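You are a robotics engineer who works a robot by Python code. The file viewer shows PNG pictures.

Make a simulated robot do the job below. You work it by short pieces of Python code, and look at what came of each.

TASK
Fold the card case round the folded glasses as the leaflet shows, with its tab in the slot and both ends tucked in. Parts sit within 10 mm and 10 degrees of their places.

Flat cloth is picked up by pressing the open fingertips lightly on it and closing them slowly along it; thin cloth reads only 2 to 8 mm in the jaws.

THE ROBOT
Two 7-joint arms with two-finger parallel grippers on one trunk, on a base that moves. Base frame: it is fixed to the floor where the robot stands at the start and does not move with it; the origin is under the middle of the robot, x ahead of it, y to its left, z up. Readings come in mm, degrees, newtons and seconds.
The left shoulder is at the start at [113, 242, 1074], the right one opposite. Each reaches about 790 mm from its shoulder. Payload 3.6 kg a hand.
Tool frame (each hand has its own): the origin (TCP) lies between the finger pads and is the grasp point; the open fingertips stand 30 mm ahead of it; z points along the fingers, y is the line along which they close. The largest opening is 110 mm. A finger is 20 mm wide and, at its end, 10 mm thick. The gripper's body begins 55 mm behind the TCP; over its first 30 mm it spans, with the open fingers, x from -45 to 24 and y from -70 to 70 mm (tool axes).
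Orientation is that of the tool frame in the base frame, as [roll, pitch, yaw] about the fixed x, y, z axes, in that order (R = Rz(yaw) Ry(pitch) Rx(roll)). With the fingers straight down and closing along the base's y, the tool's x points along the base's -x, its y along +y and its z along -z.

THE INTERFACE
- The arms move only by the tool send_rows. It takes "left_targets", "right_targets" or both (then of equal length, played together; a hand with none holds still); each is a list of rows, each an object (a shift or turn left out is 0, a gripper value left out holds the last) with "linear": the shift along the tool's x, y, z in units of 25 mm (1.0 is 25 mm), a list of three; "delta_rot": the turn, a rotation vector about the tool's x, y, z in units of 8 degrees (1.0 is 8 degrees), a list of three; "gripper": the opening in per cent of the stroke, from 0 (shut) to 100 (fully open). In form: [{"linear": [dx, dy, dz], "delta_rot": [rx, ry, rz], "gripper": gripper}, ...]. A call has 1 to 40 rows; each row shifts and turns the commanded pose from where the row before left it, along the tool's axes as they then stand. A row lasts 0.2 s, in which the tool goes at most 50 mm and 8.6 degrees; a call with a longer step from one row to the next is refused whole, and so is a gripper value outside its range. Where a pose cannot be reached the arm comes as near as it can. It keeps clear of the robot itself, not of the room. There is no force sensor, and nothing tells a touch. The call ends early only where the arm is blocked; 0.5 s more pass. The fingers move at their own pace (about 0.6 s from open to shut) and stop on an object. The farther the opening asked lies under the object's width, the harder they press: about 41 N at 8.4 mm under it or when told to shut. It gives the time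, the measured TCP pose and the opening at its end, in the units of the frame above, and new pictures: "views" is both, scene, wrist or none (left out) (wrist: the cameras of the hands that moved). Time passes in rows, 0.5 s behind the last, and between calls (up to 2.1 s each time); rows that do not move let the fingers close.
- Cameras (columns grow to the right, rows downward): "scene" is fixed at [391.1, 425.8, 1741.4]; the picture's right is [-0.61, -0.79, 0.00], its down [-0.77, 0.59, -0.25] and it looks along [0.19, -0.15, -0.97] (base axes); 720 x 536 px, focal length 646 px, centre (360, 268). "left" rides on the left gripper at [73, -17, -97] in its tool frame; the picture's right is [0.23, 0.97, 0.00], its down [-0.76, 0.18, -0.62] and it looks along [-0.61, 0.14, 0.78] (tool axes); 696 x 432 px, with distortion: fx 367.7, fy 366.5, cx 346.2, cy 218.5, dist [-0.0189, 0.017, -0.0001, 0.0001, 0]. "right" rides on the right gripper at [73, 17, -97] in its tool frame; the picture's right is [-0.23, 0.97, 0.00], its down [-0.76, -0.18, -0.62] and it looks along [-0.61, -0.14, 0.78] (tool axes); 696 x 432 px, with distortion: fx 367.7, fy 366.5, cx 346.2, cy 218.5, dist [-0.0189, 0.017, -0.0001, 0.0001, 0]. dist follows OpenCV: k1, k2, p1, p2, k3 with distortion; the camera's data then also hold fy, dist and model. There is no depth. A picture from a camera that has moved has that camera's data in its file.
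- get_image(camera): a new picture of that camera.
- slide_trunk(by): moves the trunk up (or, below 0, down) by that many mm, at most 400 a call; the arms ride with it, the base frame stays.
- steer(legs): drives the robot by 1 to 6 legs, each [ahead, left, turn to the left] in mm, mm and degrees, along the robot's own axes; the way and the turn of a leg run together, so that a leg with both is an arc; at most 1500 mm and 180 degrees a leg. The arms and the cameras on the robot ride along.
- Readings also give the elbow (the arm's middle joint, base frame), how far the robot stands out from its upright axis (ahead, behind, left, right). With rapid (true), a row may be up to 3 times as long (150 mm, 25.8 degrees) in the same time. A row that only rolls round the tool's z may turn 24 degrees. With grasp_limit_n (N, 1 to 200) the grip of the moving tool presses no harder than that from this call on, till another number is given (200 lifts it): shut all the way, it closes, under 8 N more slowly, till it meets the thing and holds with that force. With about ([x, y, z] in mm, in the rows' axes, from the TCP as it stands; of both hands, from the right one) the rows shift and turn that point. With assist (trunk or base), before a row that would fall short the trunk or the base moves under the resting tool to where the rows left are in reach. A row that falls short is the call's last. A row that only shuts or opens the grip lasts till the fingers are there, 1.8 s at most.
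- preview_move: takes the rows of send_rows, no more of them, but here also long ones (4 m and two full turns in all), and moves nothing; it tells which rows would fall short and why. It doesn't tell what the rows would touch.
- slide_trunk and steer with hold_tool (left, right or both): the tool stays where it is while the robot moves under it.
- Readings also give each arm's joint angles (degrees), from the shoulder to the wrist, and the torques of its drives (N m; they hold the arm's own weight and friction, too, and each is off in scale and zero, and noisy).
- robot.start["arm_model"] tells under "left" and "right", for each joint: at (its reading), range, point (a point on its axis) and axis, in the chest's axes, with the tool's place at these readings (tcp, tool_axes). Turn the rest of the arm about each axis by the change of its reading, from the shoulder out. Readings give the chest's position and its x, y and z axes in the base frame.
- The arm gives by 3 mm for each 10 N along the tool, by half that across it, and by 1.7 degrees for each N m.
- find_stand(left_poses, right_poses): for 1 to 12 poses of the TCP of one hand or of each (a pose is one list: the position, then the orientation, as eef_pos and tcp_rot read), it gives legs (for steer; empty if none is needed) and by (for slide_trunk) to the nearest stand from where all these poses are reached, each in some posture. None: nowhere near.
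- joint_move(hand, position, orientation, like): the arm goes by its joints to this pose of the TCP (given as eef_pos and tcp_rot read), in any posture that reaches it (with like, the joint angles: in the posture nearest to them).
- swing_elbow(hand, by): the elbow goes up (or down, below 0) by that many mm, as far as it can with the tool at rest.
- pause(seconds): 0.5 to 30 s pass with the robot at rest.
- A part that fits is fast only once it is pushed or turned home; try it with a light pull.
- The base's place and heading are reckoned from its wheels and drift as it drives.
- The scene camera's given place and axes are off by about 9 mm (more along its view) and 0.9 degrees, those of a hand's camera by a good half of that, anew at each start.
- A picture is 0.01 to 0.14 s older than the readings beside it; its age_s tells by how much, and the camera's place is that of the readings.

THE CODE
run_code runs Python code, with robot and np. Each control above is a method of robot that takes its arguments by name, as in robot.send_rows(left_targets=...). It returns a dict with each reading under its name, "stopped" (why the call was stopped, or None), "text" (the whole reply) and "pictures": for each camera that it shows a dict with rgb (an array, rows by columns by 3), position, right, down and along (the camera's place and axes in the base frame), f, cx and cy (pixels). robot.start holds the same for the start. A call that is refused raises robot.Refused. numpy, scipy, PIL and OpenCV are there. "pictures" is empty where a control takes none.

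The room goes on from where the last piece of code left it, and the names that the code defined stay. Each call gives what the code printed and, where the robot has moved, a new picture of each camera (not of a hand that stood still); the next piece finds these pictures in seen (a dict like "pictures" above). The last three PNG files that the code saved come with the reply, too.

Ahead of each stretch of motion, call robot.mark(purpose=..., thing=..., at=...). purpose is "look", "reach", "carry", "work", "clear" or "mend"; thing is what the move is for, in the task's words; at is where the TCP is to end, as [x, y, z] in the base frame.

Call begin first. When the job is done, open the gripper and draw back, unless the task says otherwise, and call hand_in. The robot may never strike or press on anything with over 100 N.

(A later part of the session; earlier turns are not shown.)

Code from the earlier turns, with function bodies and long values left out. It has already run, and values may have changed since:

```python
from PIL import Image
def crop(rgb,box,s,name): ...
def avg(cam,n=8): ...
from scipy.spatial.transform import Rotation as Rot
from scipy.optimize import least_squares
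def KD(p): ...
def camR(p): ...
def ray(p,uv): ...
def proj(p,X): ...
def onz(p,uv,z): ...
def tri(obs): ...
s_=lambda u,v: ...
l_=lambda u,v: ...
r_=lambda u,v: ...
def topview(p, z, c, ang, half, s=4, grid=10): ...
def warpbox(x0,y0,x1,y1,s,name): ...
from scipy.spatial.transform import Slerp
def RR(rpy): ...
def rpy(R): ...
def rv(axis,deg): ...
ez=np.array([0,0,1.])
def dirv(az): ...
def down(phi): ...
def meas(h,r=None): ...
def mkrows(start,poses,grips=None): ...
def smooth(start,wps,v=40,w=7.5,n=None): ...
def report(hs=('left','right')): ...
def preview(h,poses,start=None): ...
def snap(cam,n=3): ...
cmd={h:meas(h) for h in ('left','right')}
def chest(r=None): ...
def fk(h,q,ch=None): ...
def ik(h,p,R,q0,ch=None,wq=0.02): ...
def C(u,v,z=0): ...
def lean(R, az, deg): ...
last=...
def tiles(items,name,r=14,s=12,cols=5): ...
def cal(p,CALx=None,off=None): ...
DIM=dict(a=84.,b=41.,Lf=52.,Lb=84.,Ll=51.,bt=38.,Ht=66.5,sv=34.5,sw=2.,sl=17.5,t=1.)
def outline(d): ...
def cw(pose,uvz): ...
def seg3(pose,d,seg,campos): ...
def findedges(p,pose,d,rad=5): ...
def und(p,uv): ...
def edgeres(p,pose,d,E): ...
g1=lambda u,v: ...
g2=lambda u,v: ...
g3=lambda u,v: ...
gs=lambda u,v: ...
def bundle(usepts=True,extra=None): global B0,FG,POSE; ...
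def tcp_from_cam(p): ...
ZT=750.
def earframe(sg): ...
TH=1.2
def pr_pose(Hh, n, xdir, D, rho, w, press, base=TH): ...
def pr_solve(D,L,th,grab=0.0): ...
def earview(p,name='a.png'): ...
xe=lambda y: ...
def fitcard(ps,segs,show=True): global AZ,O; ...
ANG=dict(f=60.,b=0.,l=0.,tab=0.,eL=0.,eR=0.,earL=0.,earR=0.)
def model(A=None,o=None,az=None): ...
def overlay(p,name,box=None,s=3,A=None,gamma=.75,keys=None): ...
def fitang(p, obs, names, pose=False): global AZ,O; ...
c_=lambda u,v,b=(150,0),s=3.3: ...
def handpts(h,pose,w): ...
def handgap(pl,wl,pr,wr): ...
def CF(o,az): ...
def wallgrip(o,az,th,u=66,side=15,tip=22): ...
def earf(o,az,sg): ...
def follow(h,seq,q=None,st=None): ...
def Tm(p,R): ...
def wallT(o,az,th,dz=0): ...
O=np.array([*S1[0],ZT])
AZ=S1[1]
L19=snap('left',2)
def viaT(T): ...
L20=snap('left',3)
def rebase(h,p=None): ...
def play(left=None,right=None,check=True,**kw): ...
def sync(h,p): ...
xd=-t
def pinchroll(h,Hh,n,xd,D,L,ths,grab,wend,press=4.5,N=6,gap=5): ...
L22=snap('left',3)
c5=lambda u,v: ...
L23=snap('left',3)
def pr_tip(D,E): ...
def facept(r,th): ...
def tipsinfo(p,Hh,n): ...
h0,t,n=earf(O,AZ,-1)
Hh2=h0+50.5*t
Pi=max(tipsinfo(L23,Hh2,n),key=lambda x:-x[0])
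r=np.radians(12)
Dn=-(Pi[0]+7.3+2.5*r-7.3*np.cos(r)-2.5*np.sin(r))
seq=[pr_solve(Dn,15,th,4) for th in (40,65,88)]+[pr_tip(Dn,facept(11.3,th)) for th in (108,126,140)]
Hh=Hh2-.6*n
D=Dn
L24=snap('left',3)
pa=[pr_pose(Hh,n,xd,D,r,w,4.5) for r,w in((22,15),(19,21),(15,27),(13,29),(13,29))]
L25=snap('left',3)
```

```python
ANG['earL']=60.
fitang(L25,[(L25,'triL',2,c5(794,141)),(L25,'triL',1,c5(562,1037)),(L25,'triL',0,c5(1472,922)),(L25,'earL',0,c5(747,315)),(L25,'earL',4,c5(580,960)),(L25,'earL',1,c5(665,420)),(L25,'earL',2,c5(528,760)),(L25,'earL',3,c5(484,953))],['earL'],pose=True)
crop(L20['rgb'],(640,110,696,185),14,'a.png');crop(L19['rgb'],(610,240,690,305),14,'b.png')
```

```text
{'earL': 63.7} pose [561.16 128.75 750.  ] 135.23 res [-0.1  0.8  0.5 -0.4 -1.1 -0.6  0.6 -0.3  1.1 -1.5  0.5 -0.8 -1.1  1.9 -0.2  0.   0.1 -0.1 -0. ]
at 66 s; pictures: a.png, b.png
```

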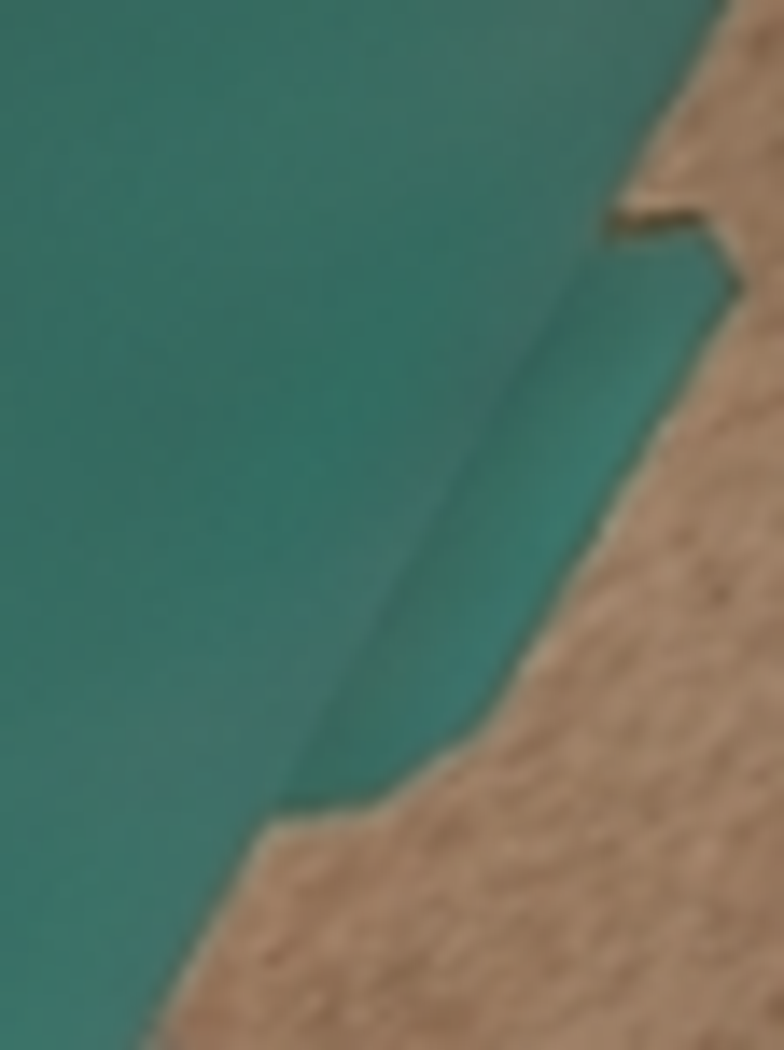

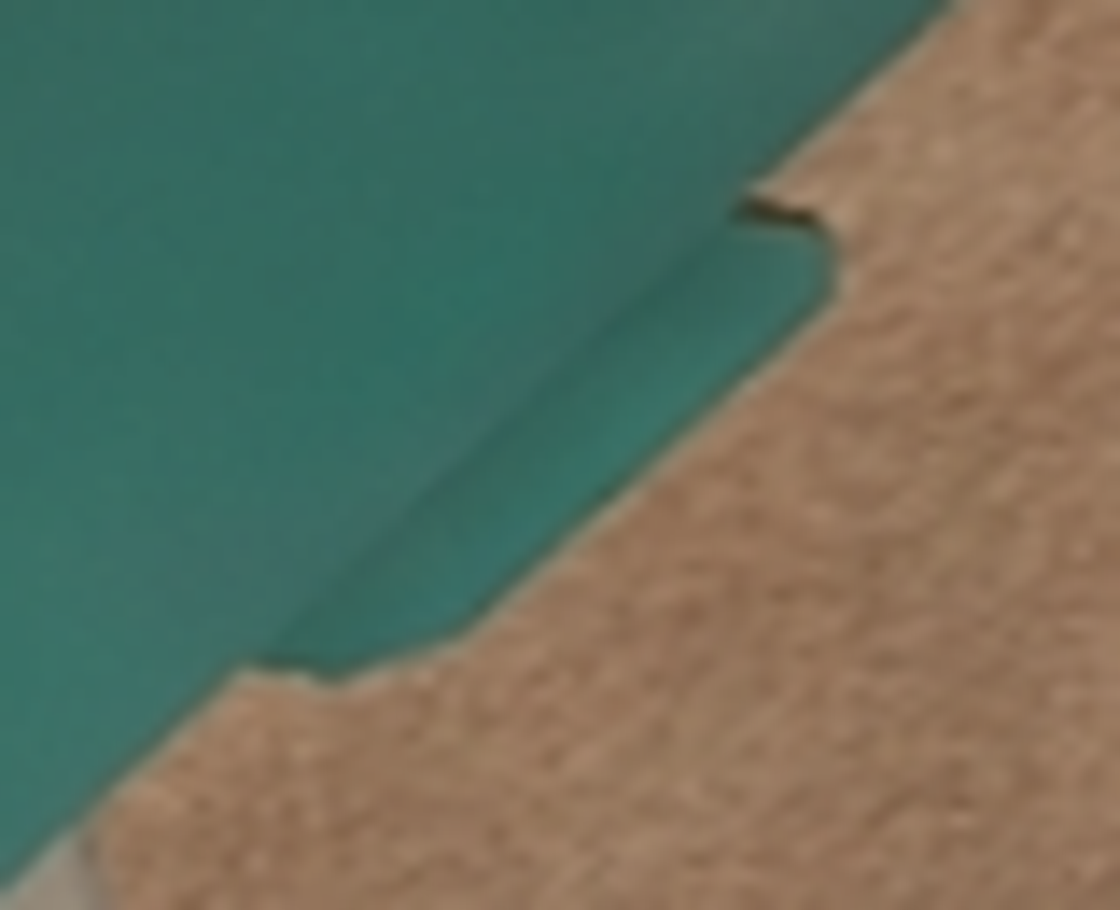

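```python
def cardT(o,az,dz=0): return Tm(np.array([o[0],o[1],ZT+dz]),np.array([dirv(az-90),dirv(az),ez]).T)
def dragposes(pose,o1,az1,lift=1.0,v=22,w=6.5,bulge=(0,0)):
    G=np.linalg.inv(cardT(O,AZ))@Tm(*pose);e=cardT(o1,az1)@G
    N=int(np.ceil(max(abs(az1-AZ)/w,np.linalg.norm(e[:3,3]-pose[0])/v)))+3
    vel=np.minimum(1,np.minimum(np.arange(N)+.6,N-np.arange(N)-.4)/2.5);out=[]
    for s in np.cumsum(vel)/vel.sum():
        out.append(viaT(cardT(O[:2]+(np.array(o1)-O[:2])*s+np.array(bulge)*np.sin(np.pi*s),AZ+(az1-AZ)*s,lift)@G))
    return out
h0,t,n=earf(O,AZ,-1);Hh=h0+50.5*t;xd=-t
Rv=np.array([xd,np.cross(-ez,xd),-ez]).T
a=(cmd['left'][0]+[0,0,6.5],cmd['left'][1]);g=(Hh+0.5*n+32.6*ez,Rv);b=((a[0]+g[0])/2+[0,0,1],Slerp([0,1],Rot.from_matrix([a[1],Rv]))(.5).as_matrix())
S2=((628,55),170.)
pd=dragposes(g,*S2)
robot.mark(purpose='carry',thing='card case',at=pd[-1][0].tolist())
play(left=[a,b,g,g,g,g,g,g]+pd,gl=[None,None,None,0],grasp_limit_n=15)
O=np.array([*S2[0],ZT]);AZ=S2[1]
L26=snap('left',2);SC26=snap('scene',2);print(tcp_from_cam(L26)[0]-cmd['left'][0],last['left_joint torques'])
fitcard([SC26],[2,3,4,5,6,7]);overlay(SC26,'b.png',(330,80,600,340),5,A=dict(earL=90))
```

```text
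left pos [591.5 -68.6 785.8] err [-1.55 -1.33  2.2 ] roterr [0.21 0.29 0.1 ] w 0.5 q [80.3, -0.8, -78.8, 84.3, 106.0, -121.6, 52.7] elbow [519.1, 211.2, 948.7]
[-2.47 -1.11  3.32] [10.52, -1.71, 4.92, 4.07, -0.13, 0.01, -0.04]
card [623.18  53.2  170.4  750.  ] shift uv -2.6 4.4 daz 0.4 rms 0.15 [[(2, 28), (6, 20)]]
at 72 s; pictures: scene, left, b.png
```

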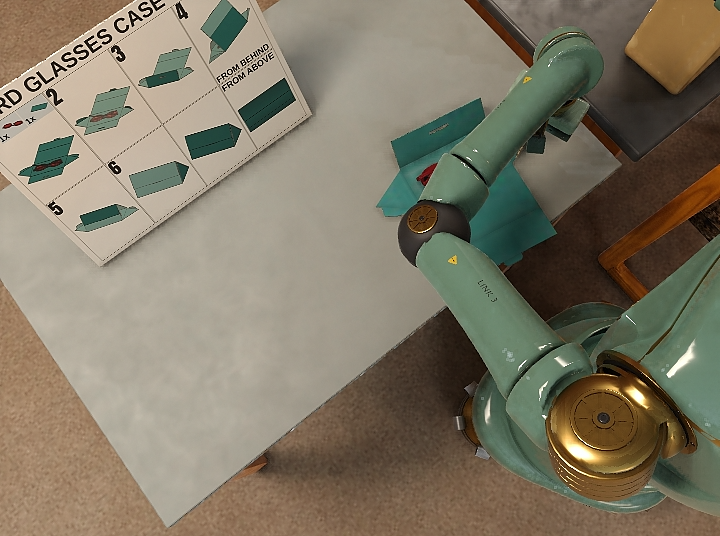

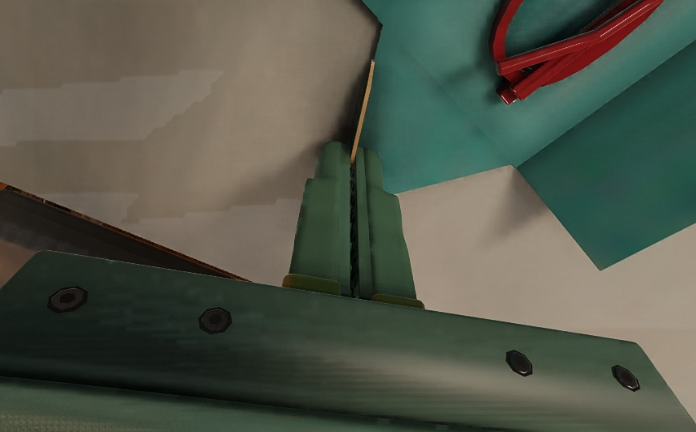

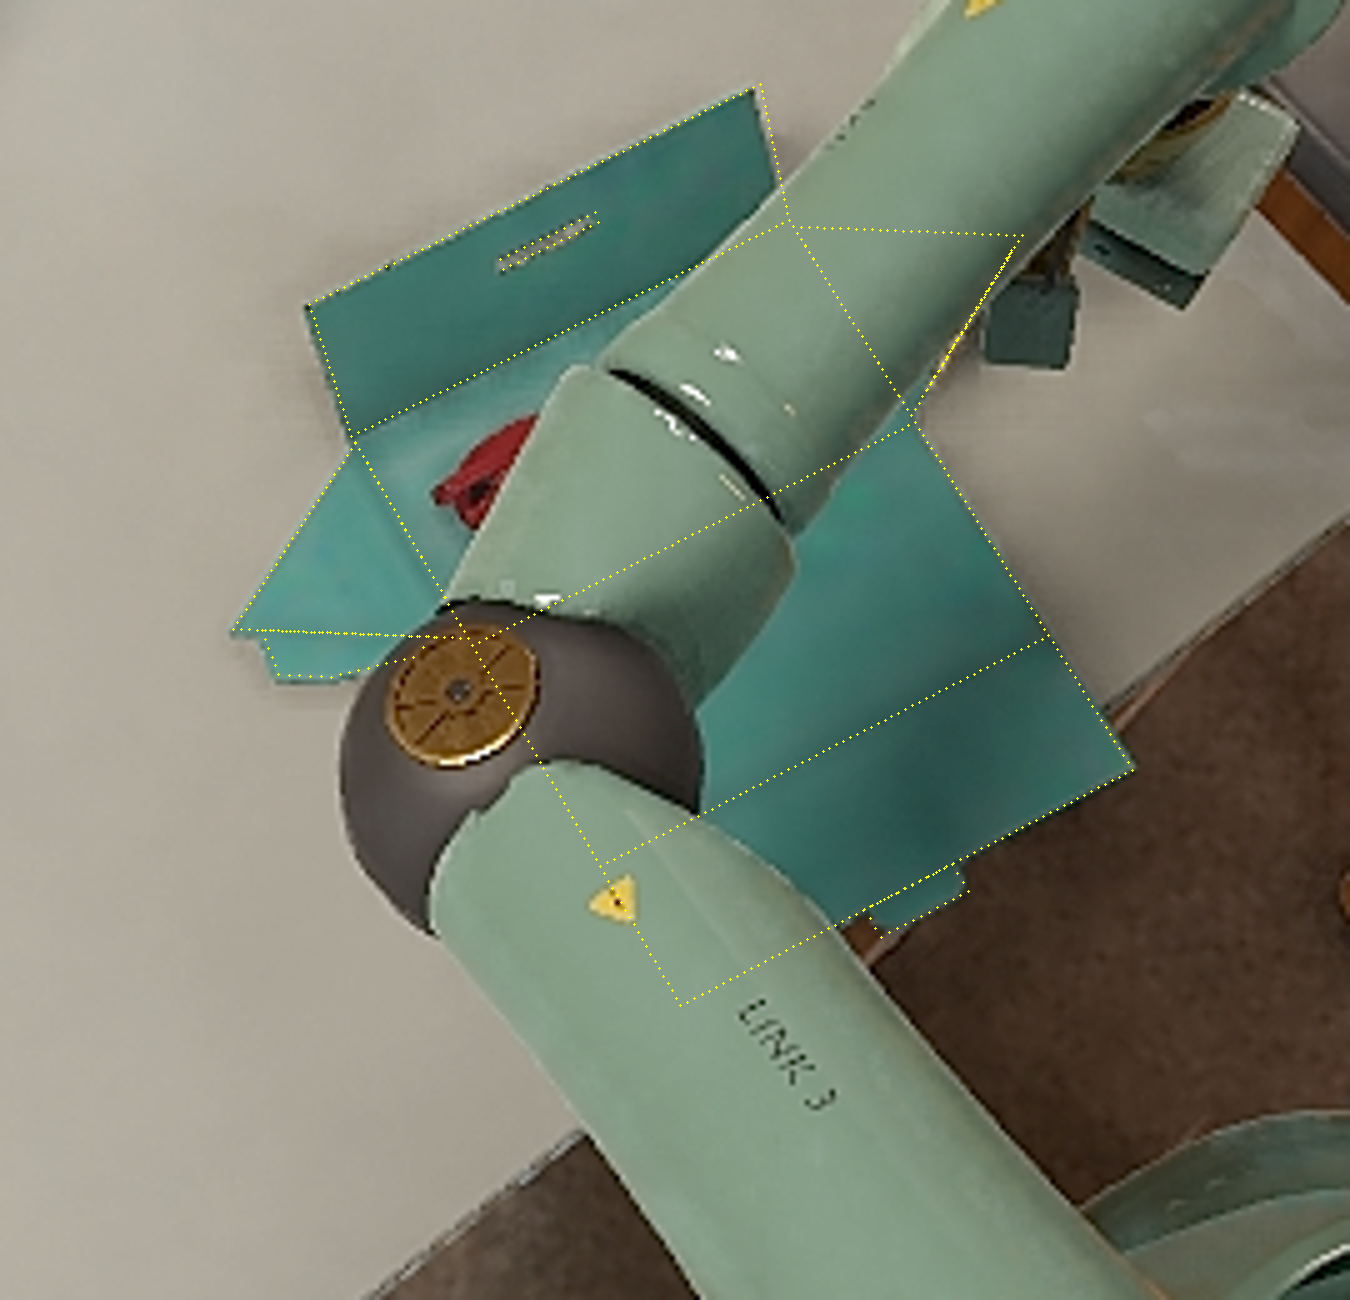

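```python
sync('left',L26)
Ht_=C(0,174.5);n=dirv(AZ);xd=dirv(AZ-90)
hov=pr_pose(Ht_,n,xd,22,-8,38,-15)
p,R=cmd['left']
robot.mark(purpose='reach',thing='tab of the card case',at=hov[0].tolist())
pb=smooth((p+[0,0,1],R),[(p+[-4,2,26],R),(C(-45,120,62),down(AZ-78)),hov],v=32)
play(left=[(p,R),(p+[0,0,1],R)]+pb,gl=[26,None,None,None,None,38],grasp_limit_n=30)
L27=snap('left',3);print(tcp_from_cam(L27)[0]-cmd['left'][0],last['left_joint torques'])
overlay(L27,'a.png',(150,0,620,330),3.3)
Image.fromarray(topview(cal(L27),ZT+1.2,C(0,165),AZ,(60,45),12)).save('b.png')
```

```text
left pos [449.7  83.8 792.2] err [-0.44  1.34 -1.06] roterr [ 0.05  0.3  -0.1 ] w 37.4 q [75.3, 28.7, -86.6, 139.9, 103.2, -129.6, 52.8] elbow [485.6, 367.2, 930.4]
[-0.2   2.53 -0.19] [7.95, -0.47, 3.58, 3.39, -0.12, -0.1, -0.08]
at 75 s; pictures: scene, left, a.png, b.png
```

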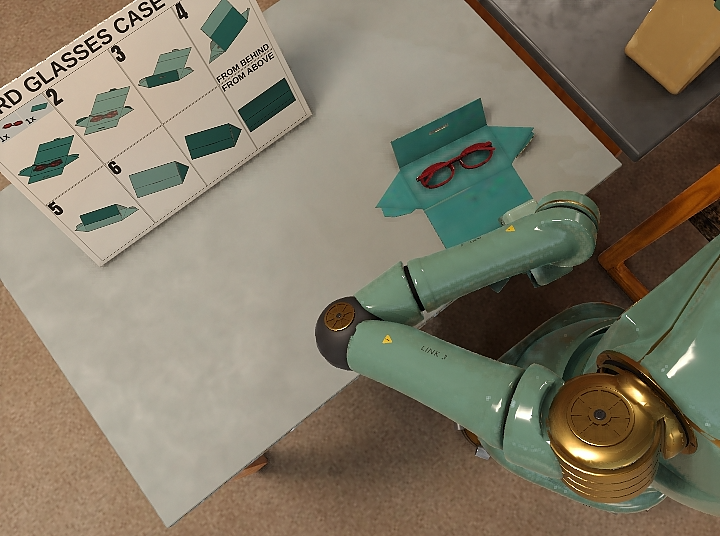

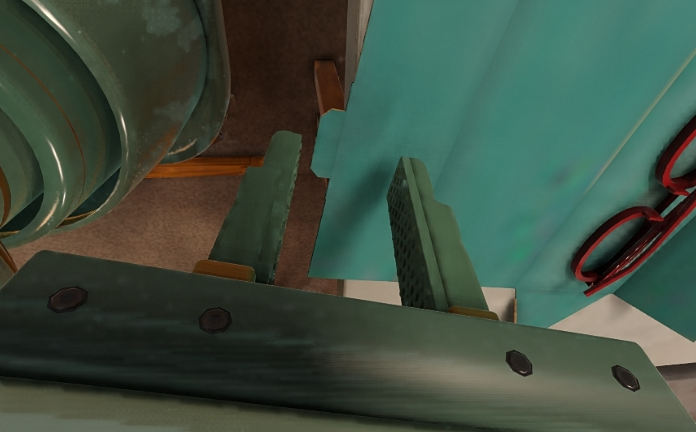

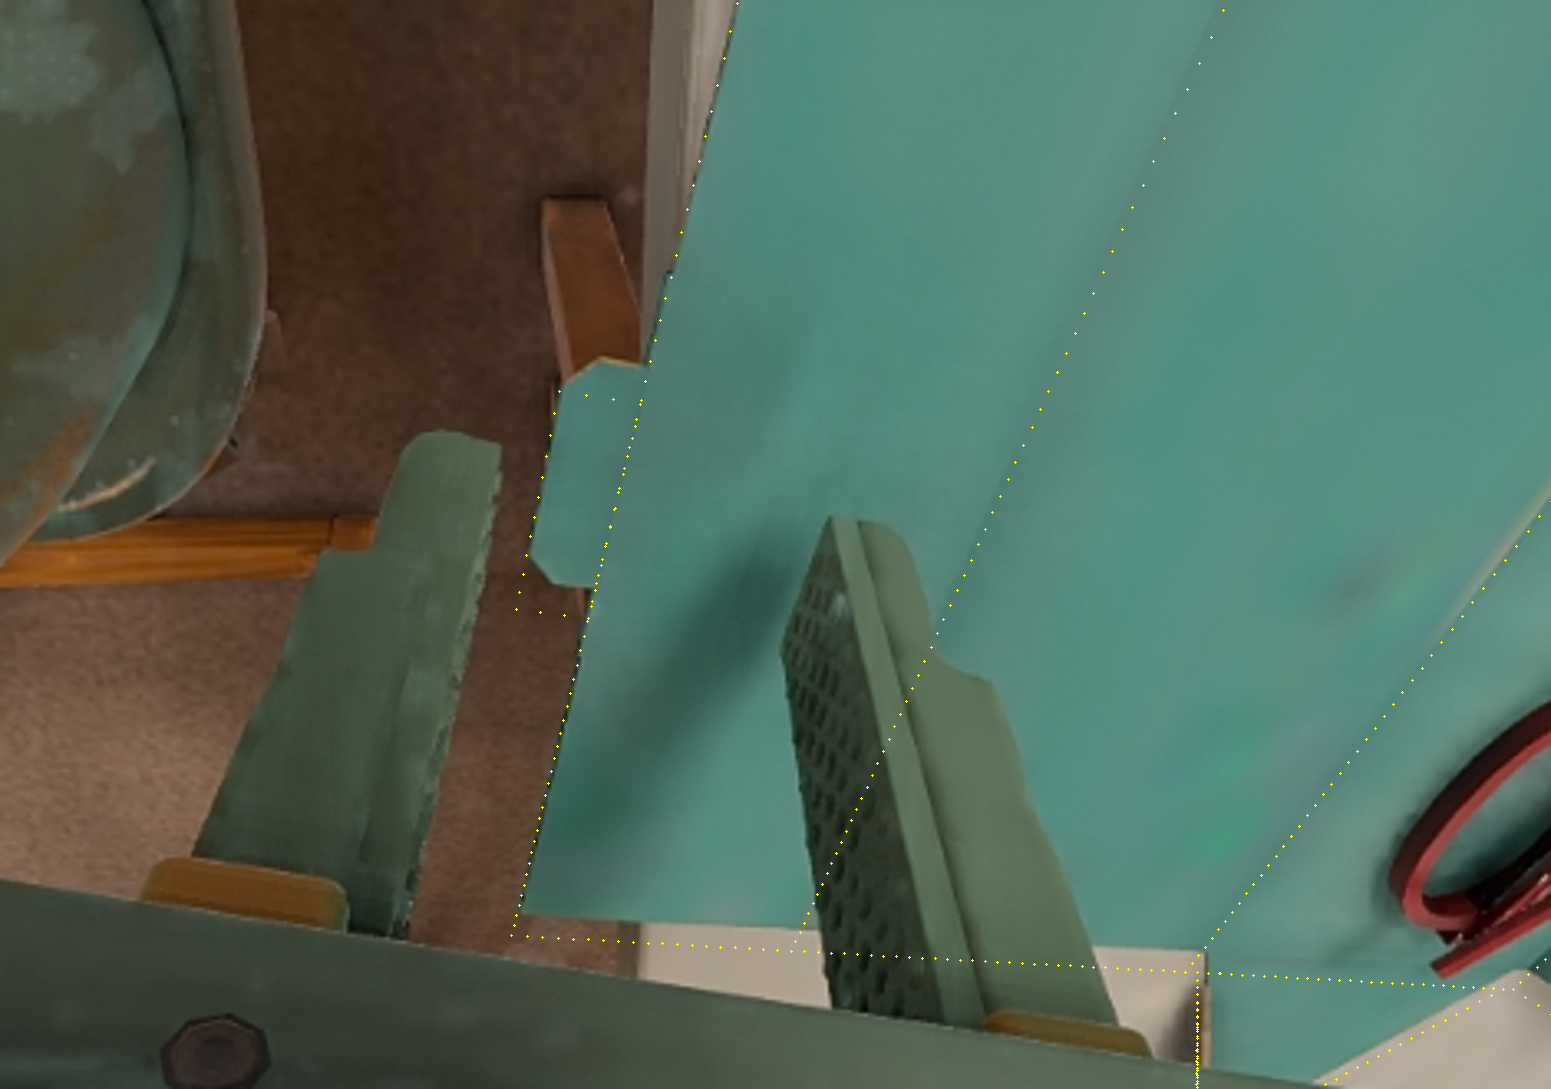

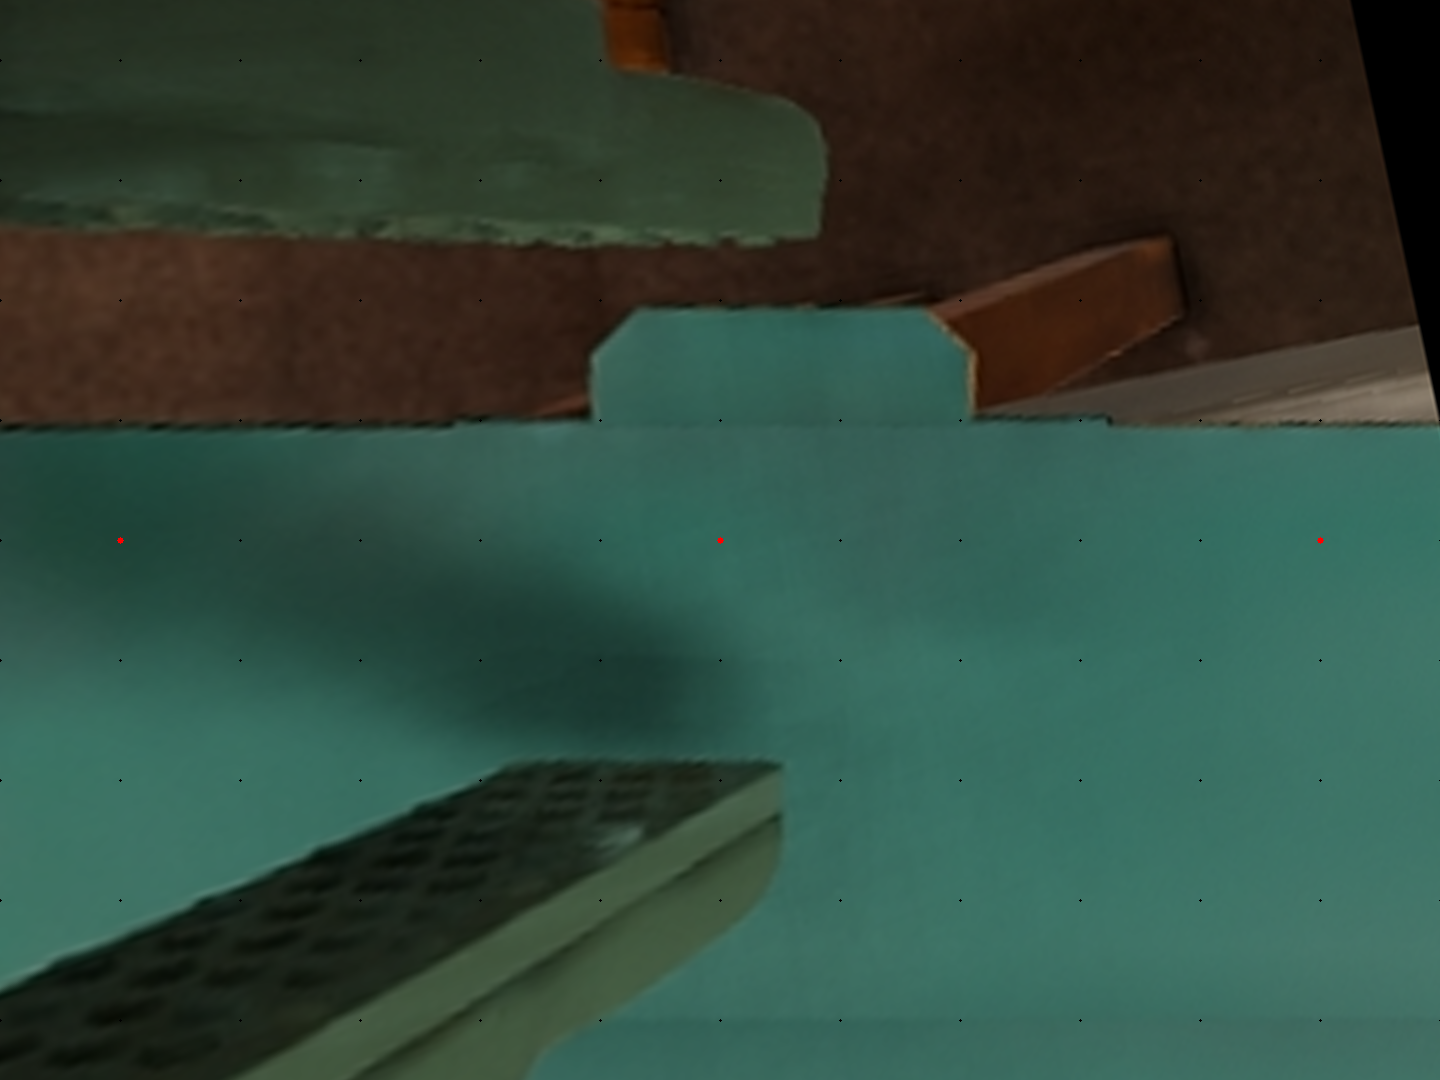

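```python
O=C(5.1,0.1);DIM.update(Lb=84.2,Ll=49.6,Lt=9.7)
sync('left',L27)
Hh=C(0,174.5);n=dirv(AZ);xd=dirv(AZ-90);D=20;L=9.7
for th in (0,20,40,60,75,90,105):print(th,pr_solve(D,L,th,3.5))
robot.mark(purpose='work',thing='tab of the card case',at=pr_pose(Hh,n,xd,D,*pr_solve(D,L,100,3.5),0)[0].tolist())
pinchroll('left',Hh,n,xd,D,L,(8,22,42,62,80,95,100),3.5,19.5,press=5,N=6,gap=5)
L28=snap('left',3);print(tcp_from_cam(L28)[0]-cmd['left'][0],last['left_joint torques'],tipsinfo(L28,Hh,n))
overlay(L28,'a.png',(220,0,520,300),4.5,A=dict(tab=90))
```

```text
0 [-9.08 29.52]
20 [-2.64 29.19]
40 [ 2.72 28.02]
60 [ 6.91 26.03]
75 [ 9.4  24.09]
90 [11.12 21.83]
105 [11.79 19.35]
left pos [468.9  82.8 783.3] err [ 0.9  -1.81  4.14] roterr [ 0.05 -0.32 -0.1 ] w 20.5 q [76.2, 28.0, -82.1, 123.9, 120.4, -124.7, 37.9] elbow [486.6, 361.7, 936.5]
[-0.46 -0.95  5.17] [6.7, 0.36, 2.53, 1.02, -0.53, -0.11, -0.11] [array([-0.05,  6.96]), array([-20.14,   2.89])]
at 78 s; pictures: scene, left, a.png
```

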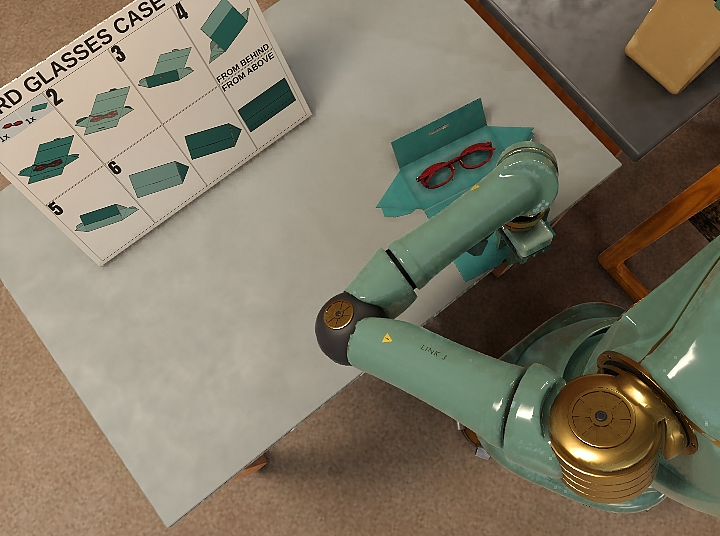

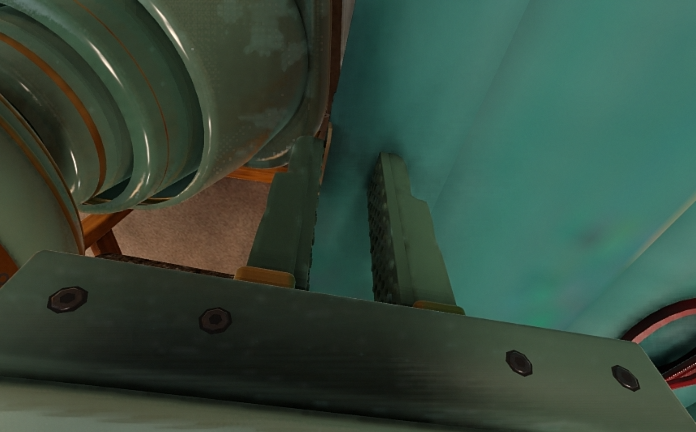

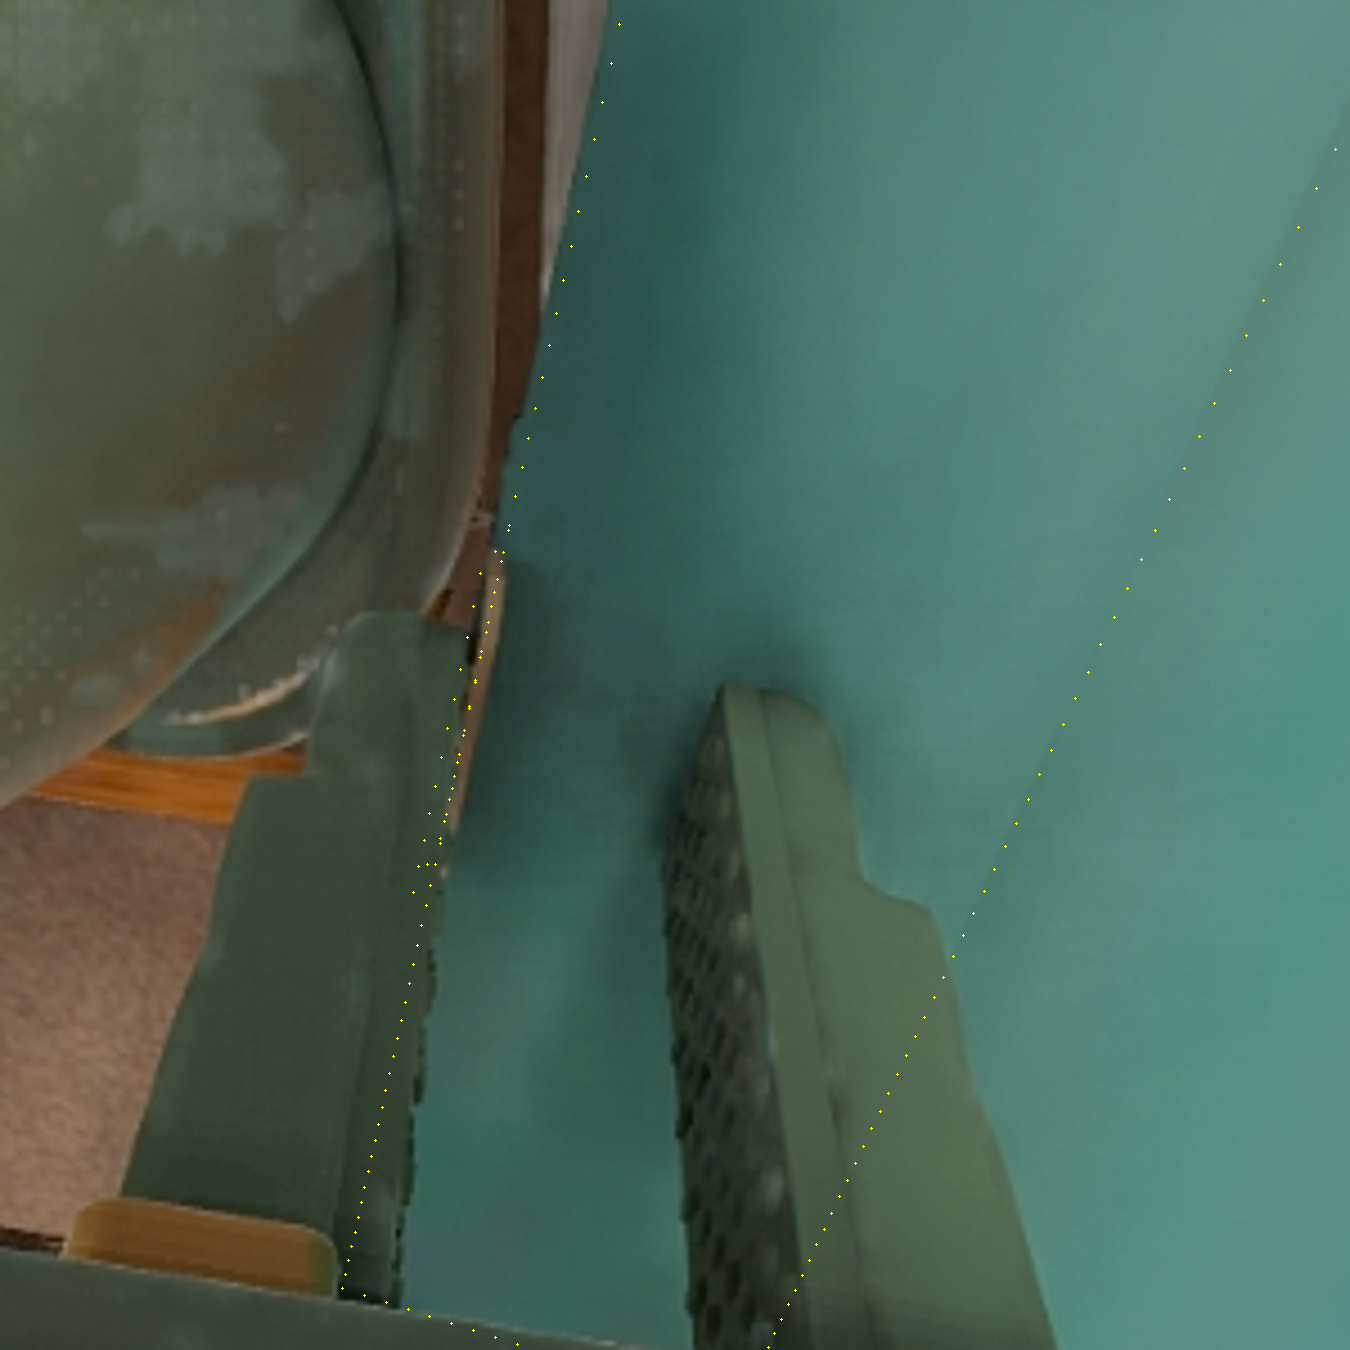

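```python
D=20.3;Hh=Hh+.3*n
seq=[pr_tip(D,facept(7.4,th)) for th in (112,130,150,168)]+[np.array([0.5,13.0]),np.array([-.5,13.0])];print(np.array(seq))
pa=[pr_pose(Hh,n,xd,D,r,w,5) for r,w in seq]
play(left=pa,gl=[16.3,None,12.8],grasp_limit_n=12)
L29=snap('left',3);print(tcp_from_cam(L29)[0]-cmd['left'][0],last['left_joint torques'],tipsinfo(L29,Hh,n))
overlay(L29,'a.png',(260,60,440,240),7,A=dict(tab=175),keys=[])
pa=[pr_pose(Hh,n,xd,D,r,w,5) for r,w in((3,13),(7,15),(9,20),(8,26),(6,27),(6,27))]
play(left=pa,gl=[None,17,22,27],grasp_limit_n=30)
L30=snap('left',3);print(tcp_from_cam(L30)[0]-cmd['left'][0],last['left_joint torques'],tipsinfo(L30,Hh,n))
overlay(L30,'b.png',(260,60,440,240),7,A=dict(tab=90))
```

```text
[[14.17 18.89]
 [13.02 16.62]
 [ 9.47 14.49]
 [ 4.24 13.24]
 [ 0.5  13.  ]
 [-0.5  13.  ]]
left pos [463.5  83.1 782. ] err [-1.42 -2.03  5.86] roterr [0.05 0.3  0.  ] w 14.0 q [73.9, 29.2, -83.0, 132.1, 108.2, -126.4, 43.5] elbow [481.5, 367.7, 926.5]
[-0.49 -0.11  5.65] [6.24, 0.82, 2.1, 0.16, -0.7, -0.32, -0.11] [array([-6.16,  1.77]), array([-20.16,   1.81])]
left pos [464.5  84.  783.3] err [ 3.01 -1.72  5.08] roterr [-0.22 -0.67 -0.1 ] w 27.3 q [74.2, 28.9, -81.7, 129.1, 114.2, -126.1, 41.4] elbow [480.4, 367.0, 931.4]
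[ 0.99 -0.44  4.62] [5.33, 0.61, 0.3, 2.44, 0.44, 0.19, 0.01] [array([5.26, 4.23]), array([-21.92,   1.71])]
at 81 s; pictures: scene, left, a.png, b.png
```

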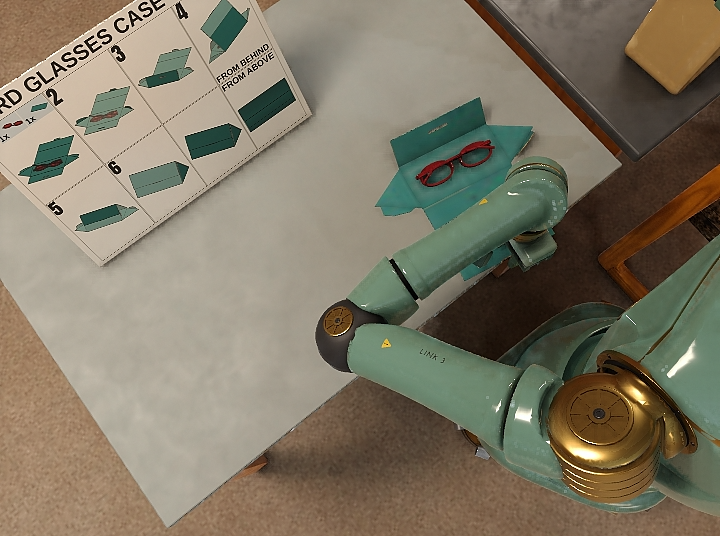

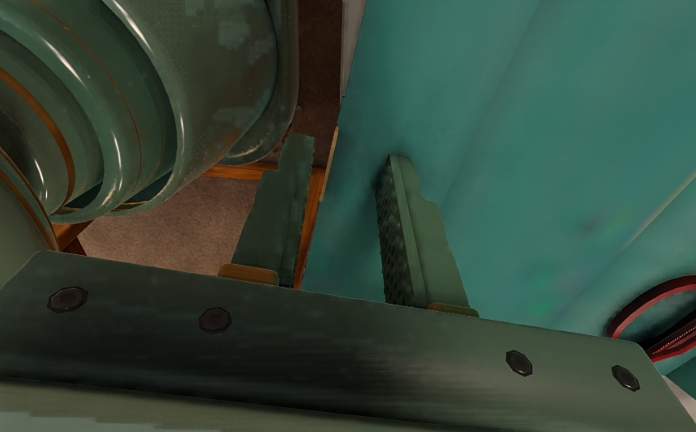

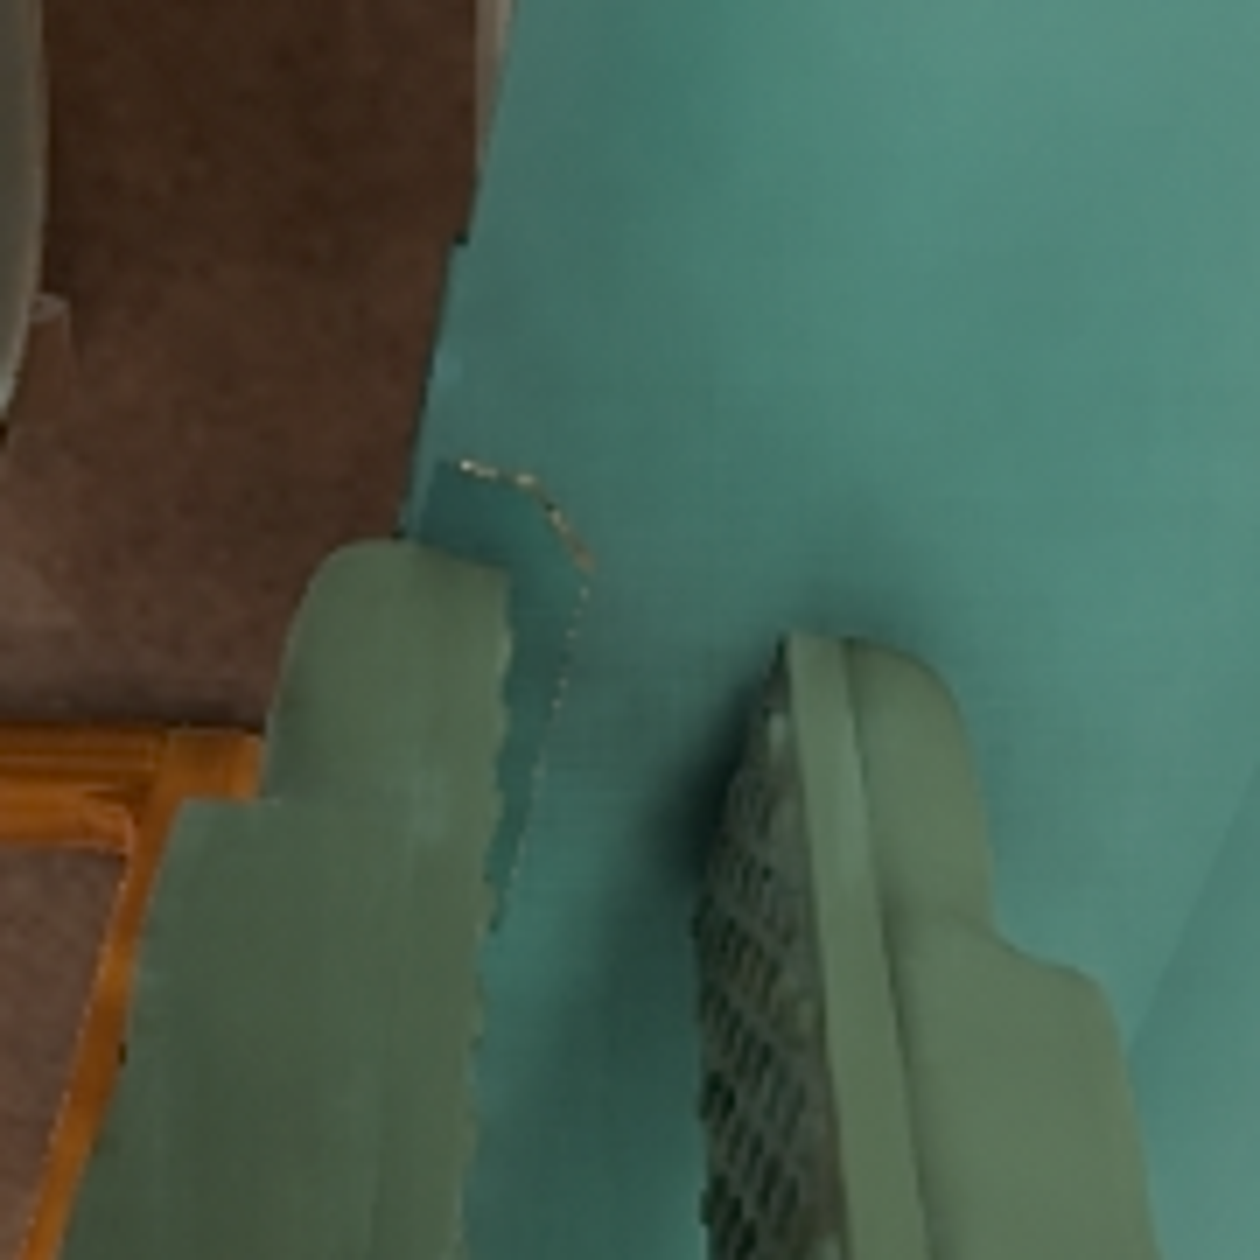

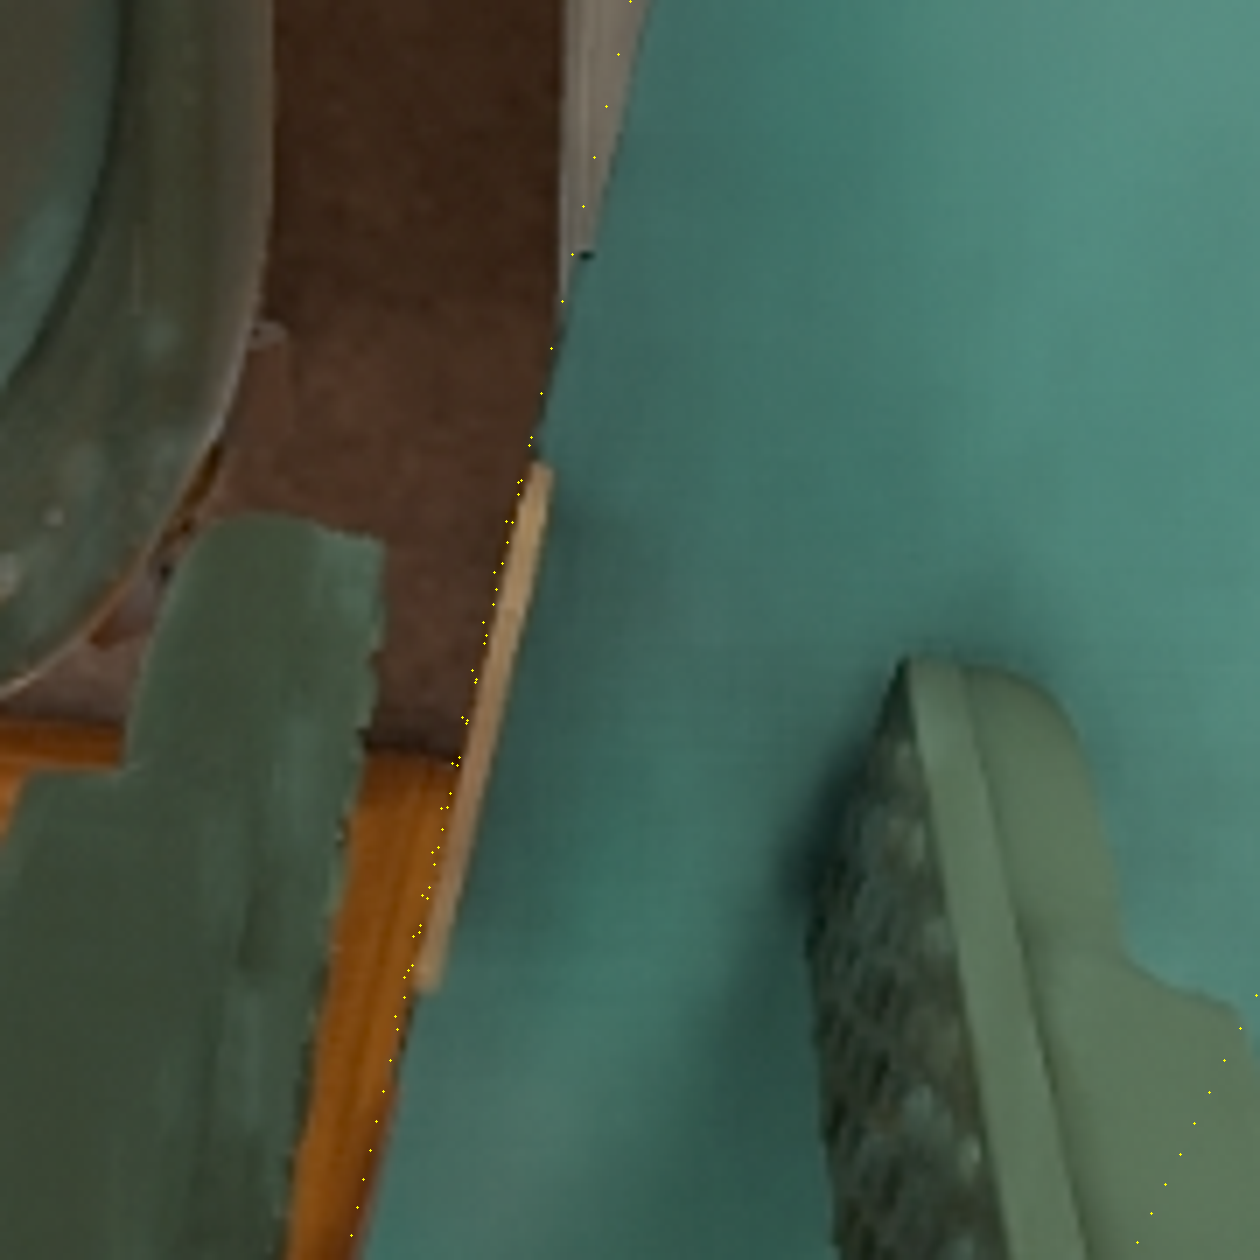

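```python
ANG['tab']=90.
O=C(0,-1.1)
Hh=C(0,174.5);n=dirv(AZ);xd=dirv(AZ-90)
Rv=np.array([xd,np.cross(-ez,xd),-ez]).T
a=(cmd['left'][0]+[0,0,6.],cmd['left'][1]);g=(Hh+32.0*ez,Rv);b=((a[0]+g[0])/2+[0,0,1],Slerp([0,1],Rot.from_matrix([a[1],Rv]))(.5).as_matrix())
S3=((558,18),222.)
h0,t,nn=earf(*S3,1);print((h0+50*t+15*nn+10*t),(h0+50*t+15*nn-10*t))
pd=dragposes(g,*S3,lift=.8)
robot.mark(purpose='carry',thing='card case',at=pd[-1][0].tolist())
play(left=[a,b,g,g,g,g,g,g]+pd,gl=[None,None,None,0],grasp_limit_n=15)
O=np.array([*S3[0],ZT]);AZ=S3[1]
L31=snap('left',2);SC31=snap('scene',2);print(tcp_from_cam(L31)[0]-cmd['left'][0],last['left_joint torques'])
fitcard([SC31],[2,3,4,5,6,7]);overlay(SC31,'b.png',(380,50,650,310),5)
```

```text
[447.41 109.45 750.  ] [451.57  89.89 750.  ]
left pos [428.7 -99.9 781.2] err [ 0.38 -1.14 -1.6 ] roterr [ 0.28 -0.02 -0.2 ] w 0.2 q [81.2, -7.2, -92.8, 106.0, 108.2, -119.7, 104.8] elbow [511.6, 176.4, 954.2]
[ 0.13 -0.19 -0.94] [7.76, -2.74, 4.85, 3.14, -0.15, 0.04, -0.1]
card [559.46  13.76 222.26 750.  ] shift uv -4.1 1.8 daz 0.26 rms 0.12 [[(6, 18), (7, 28)]]
at 87 s; pictures: scene, left, b.png
```

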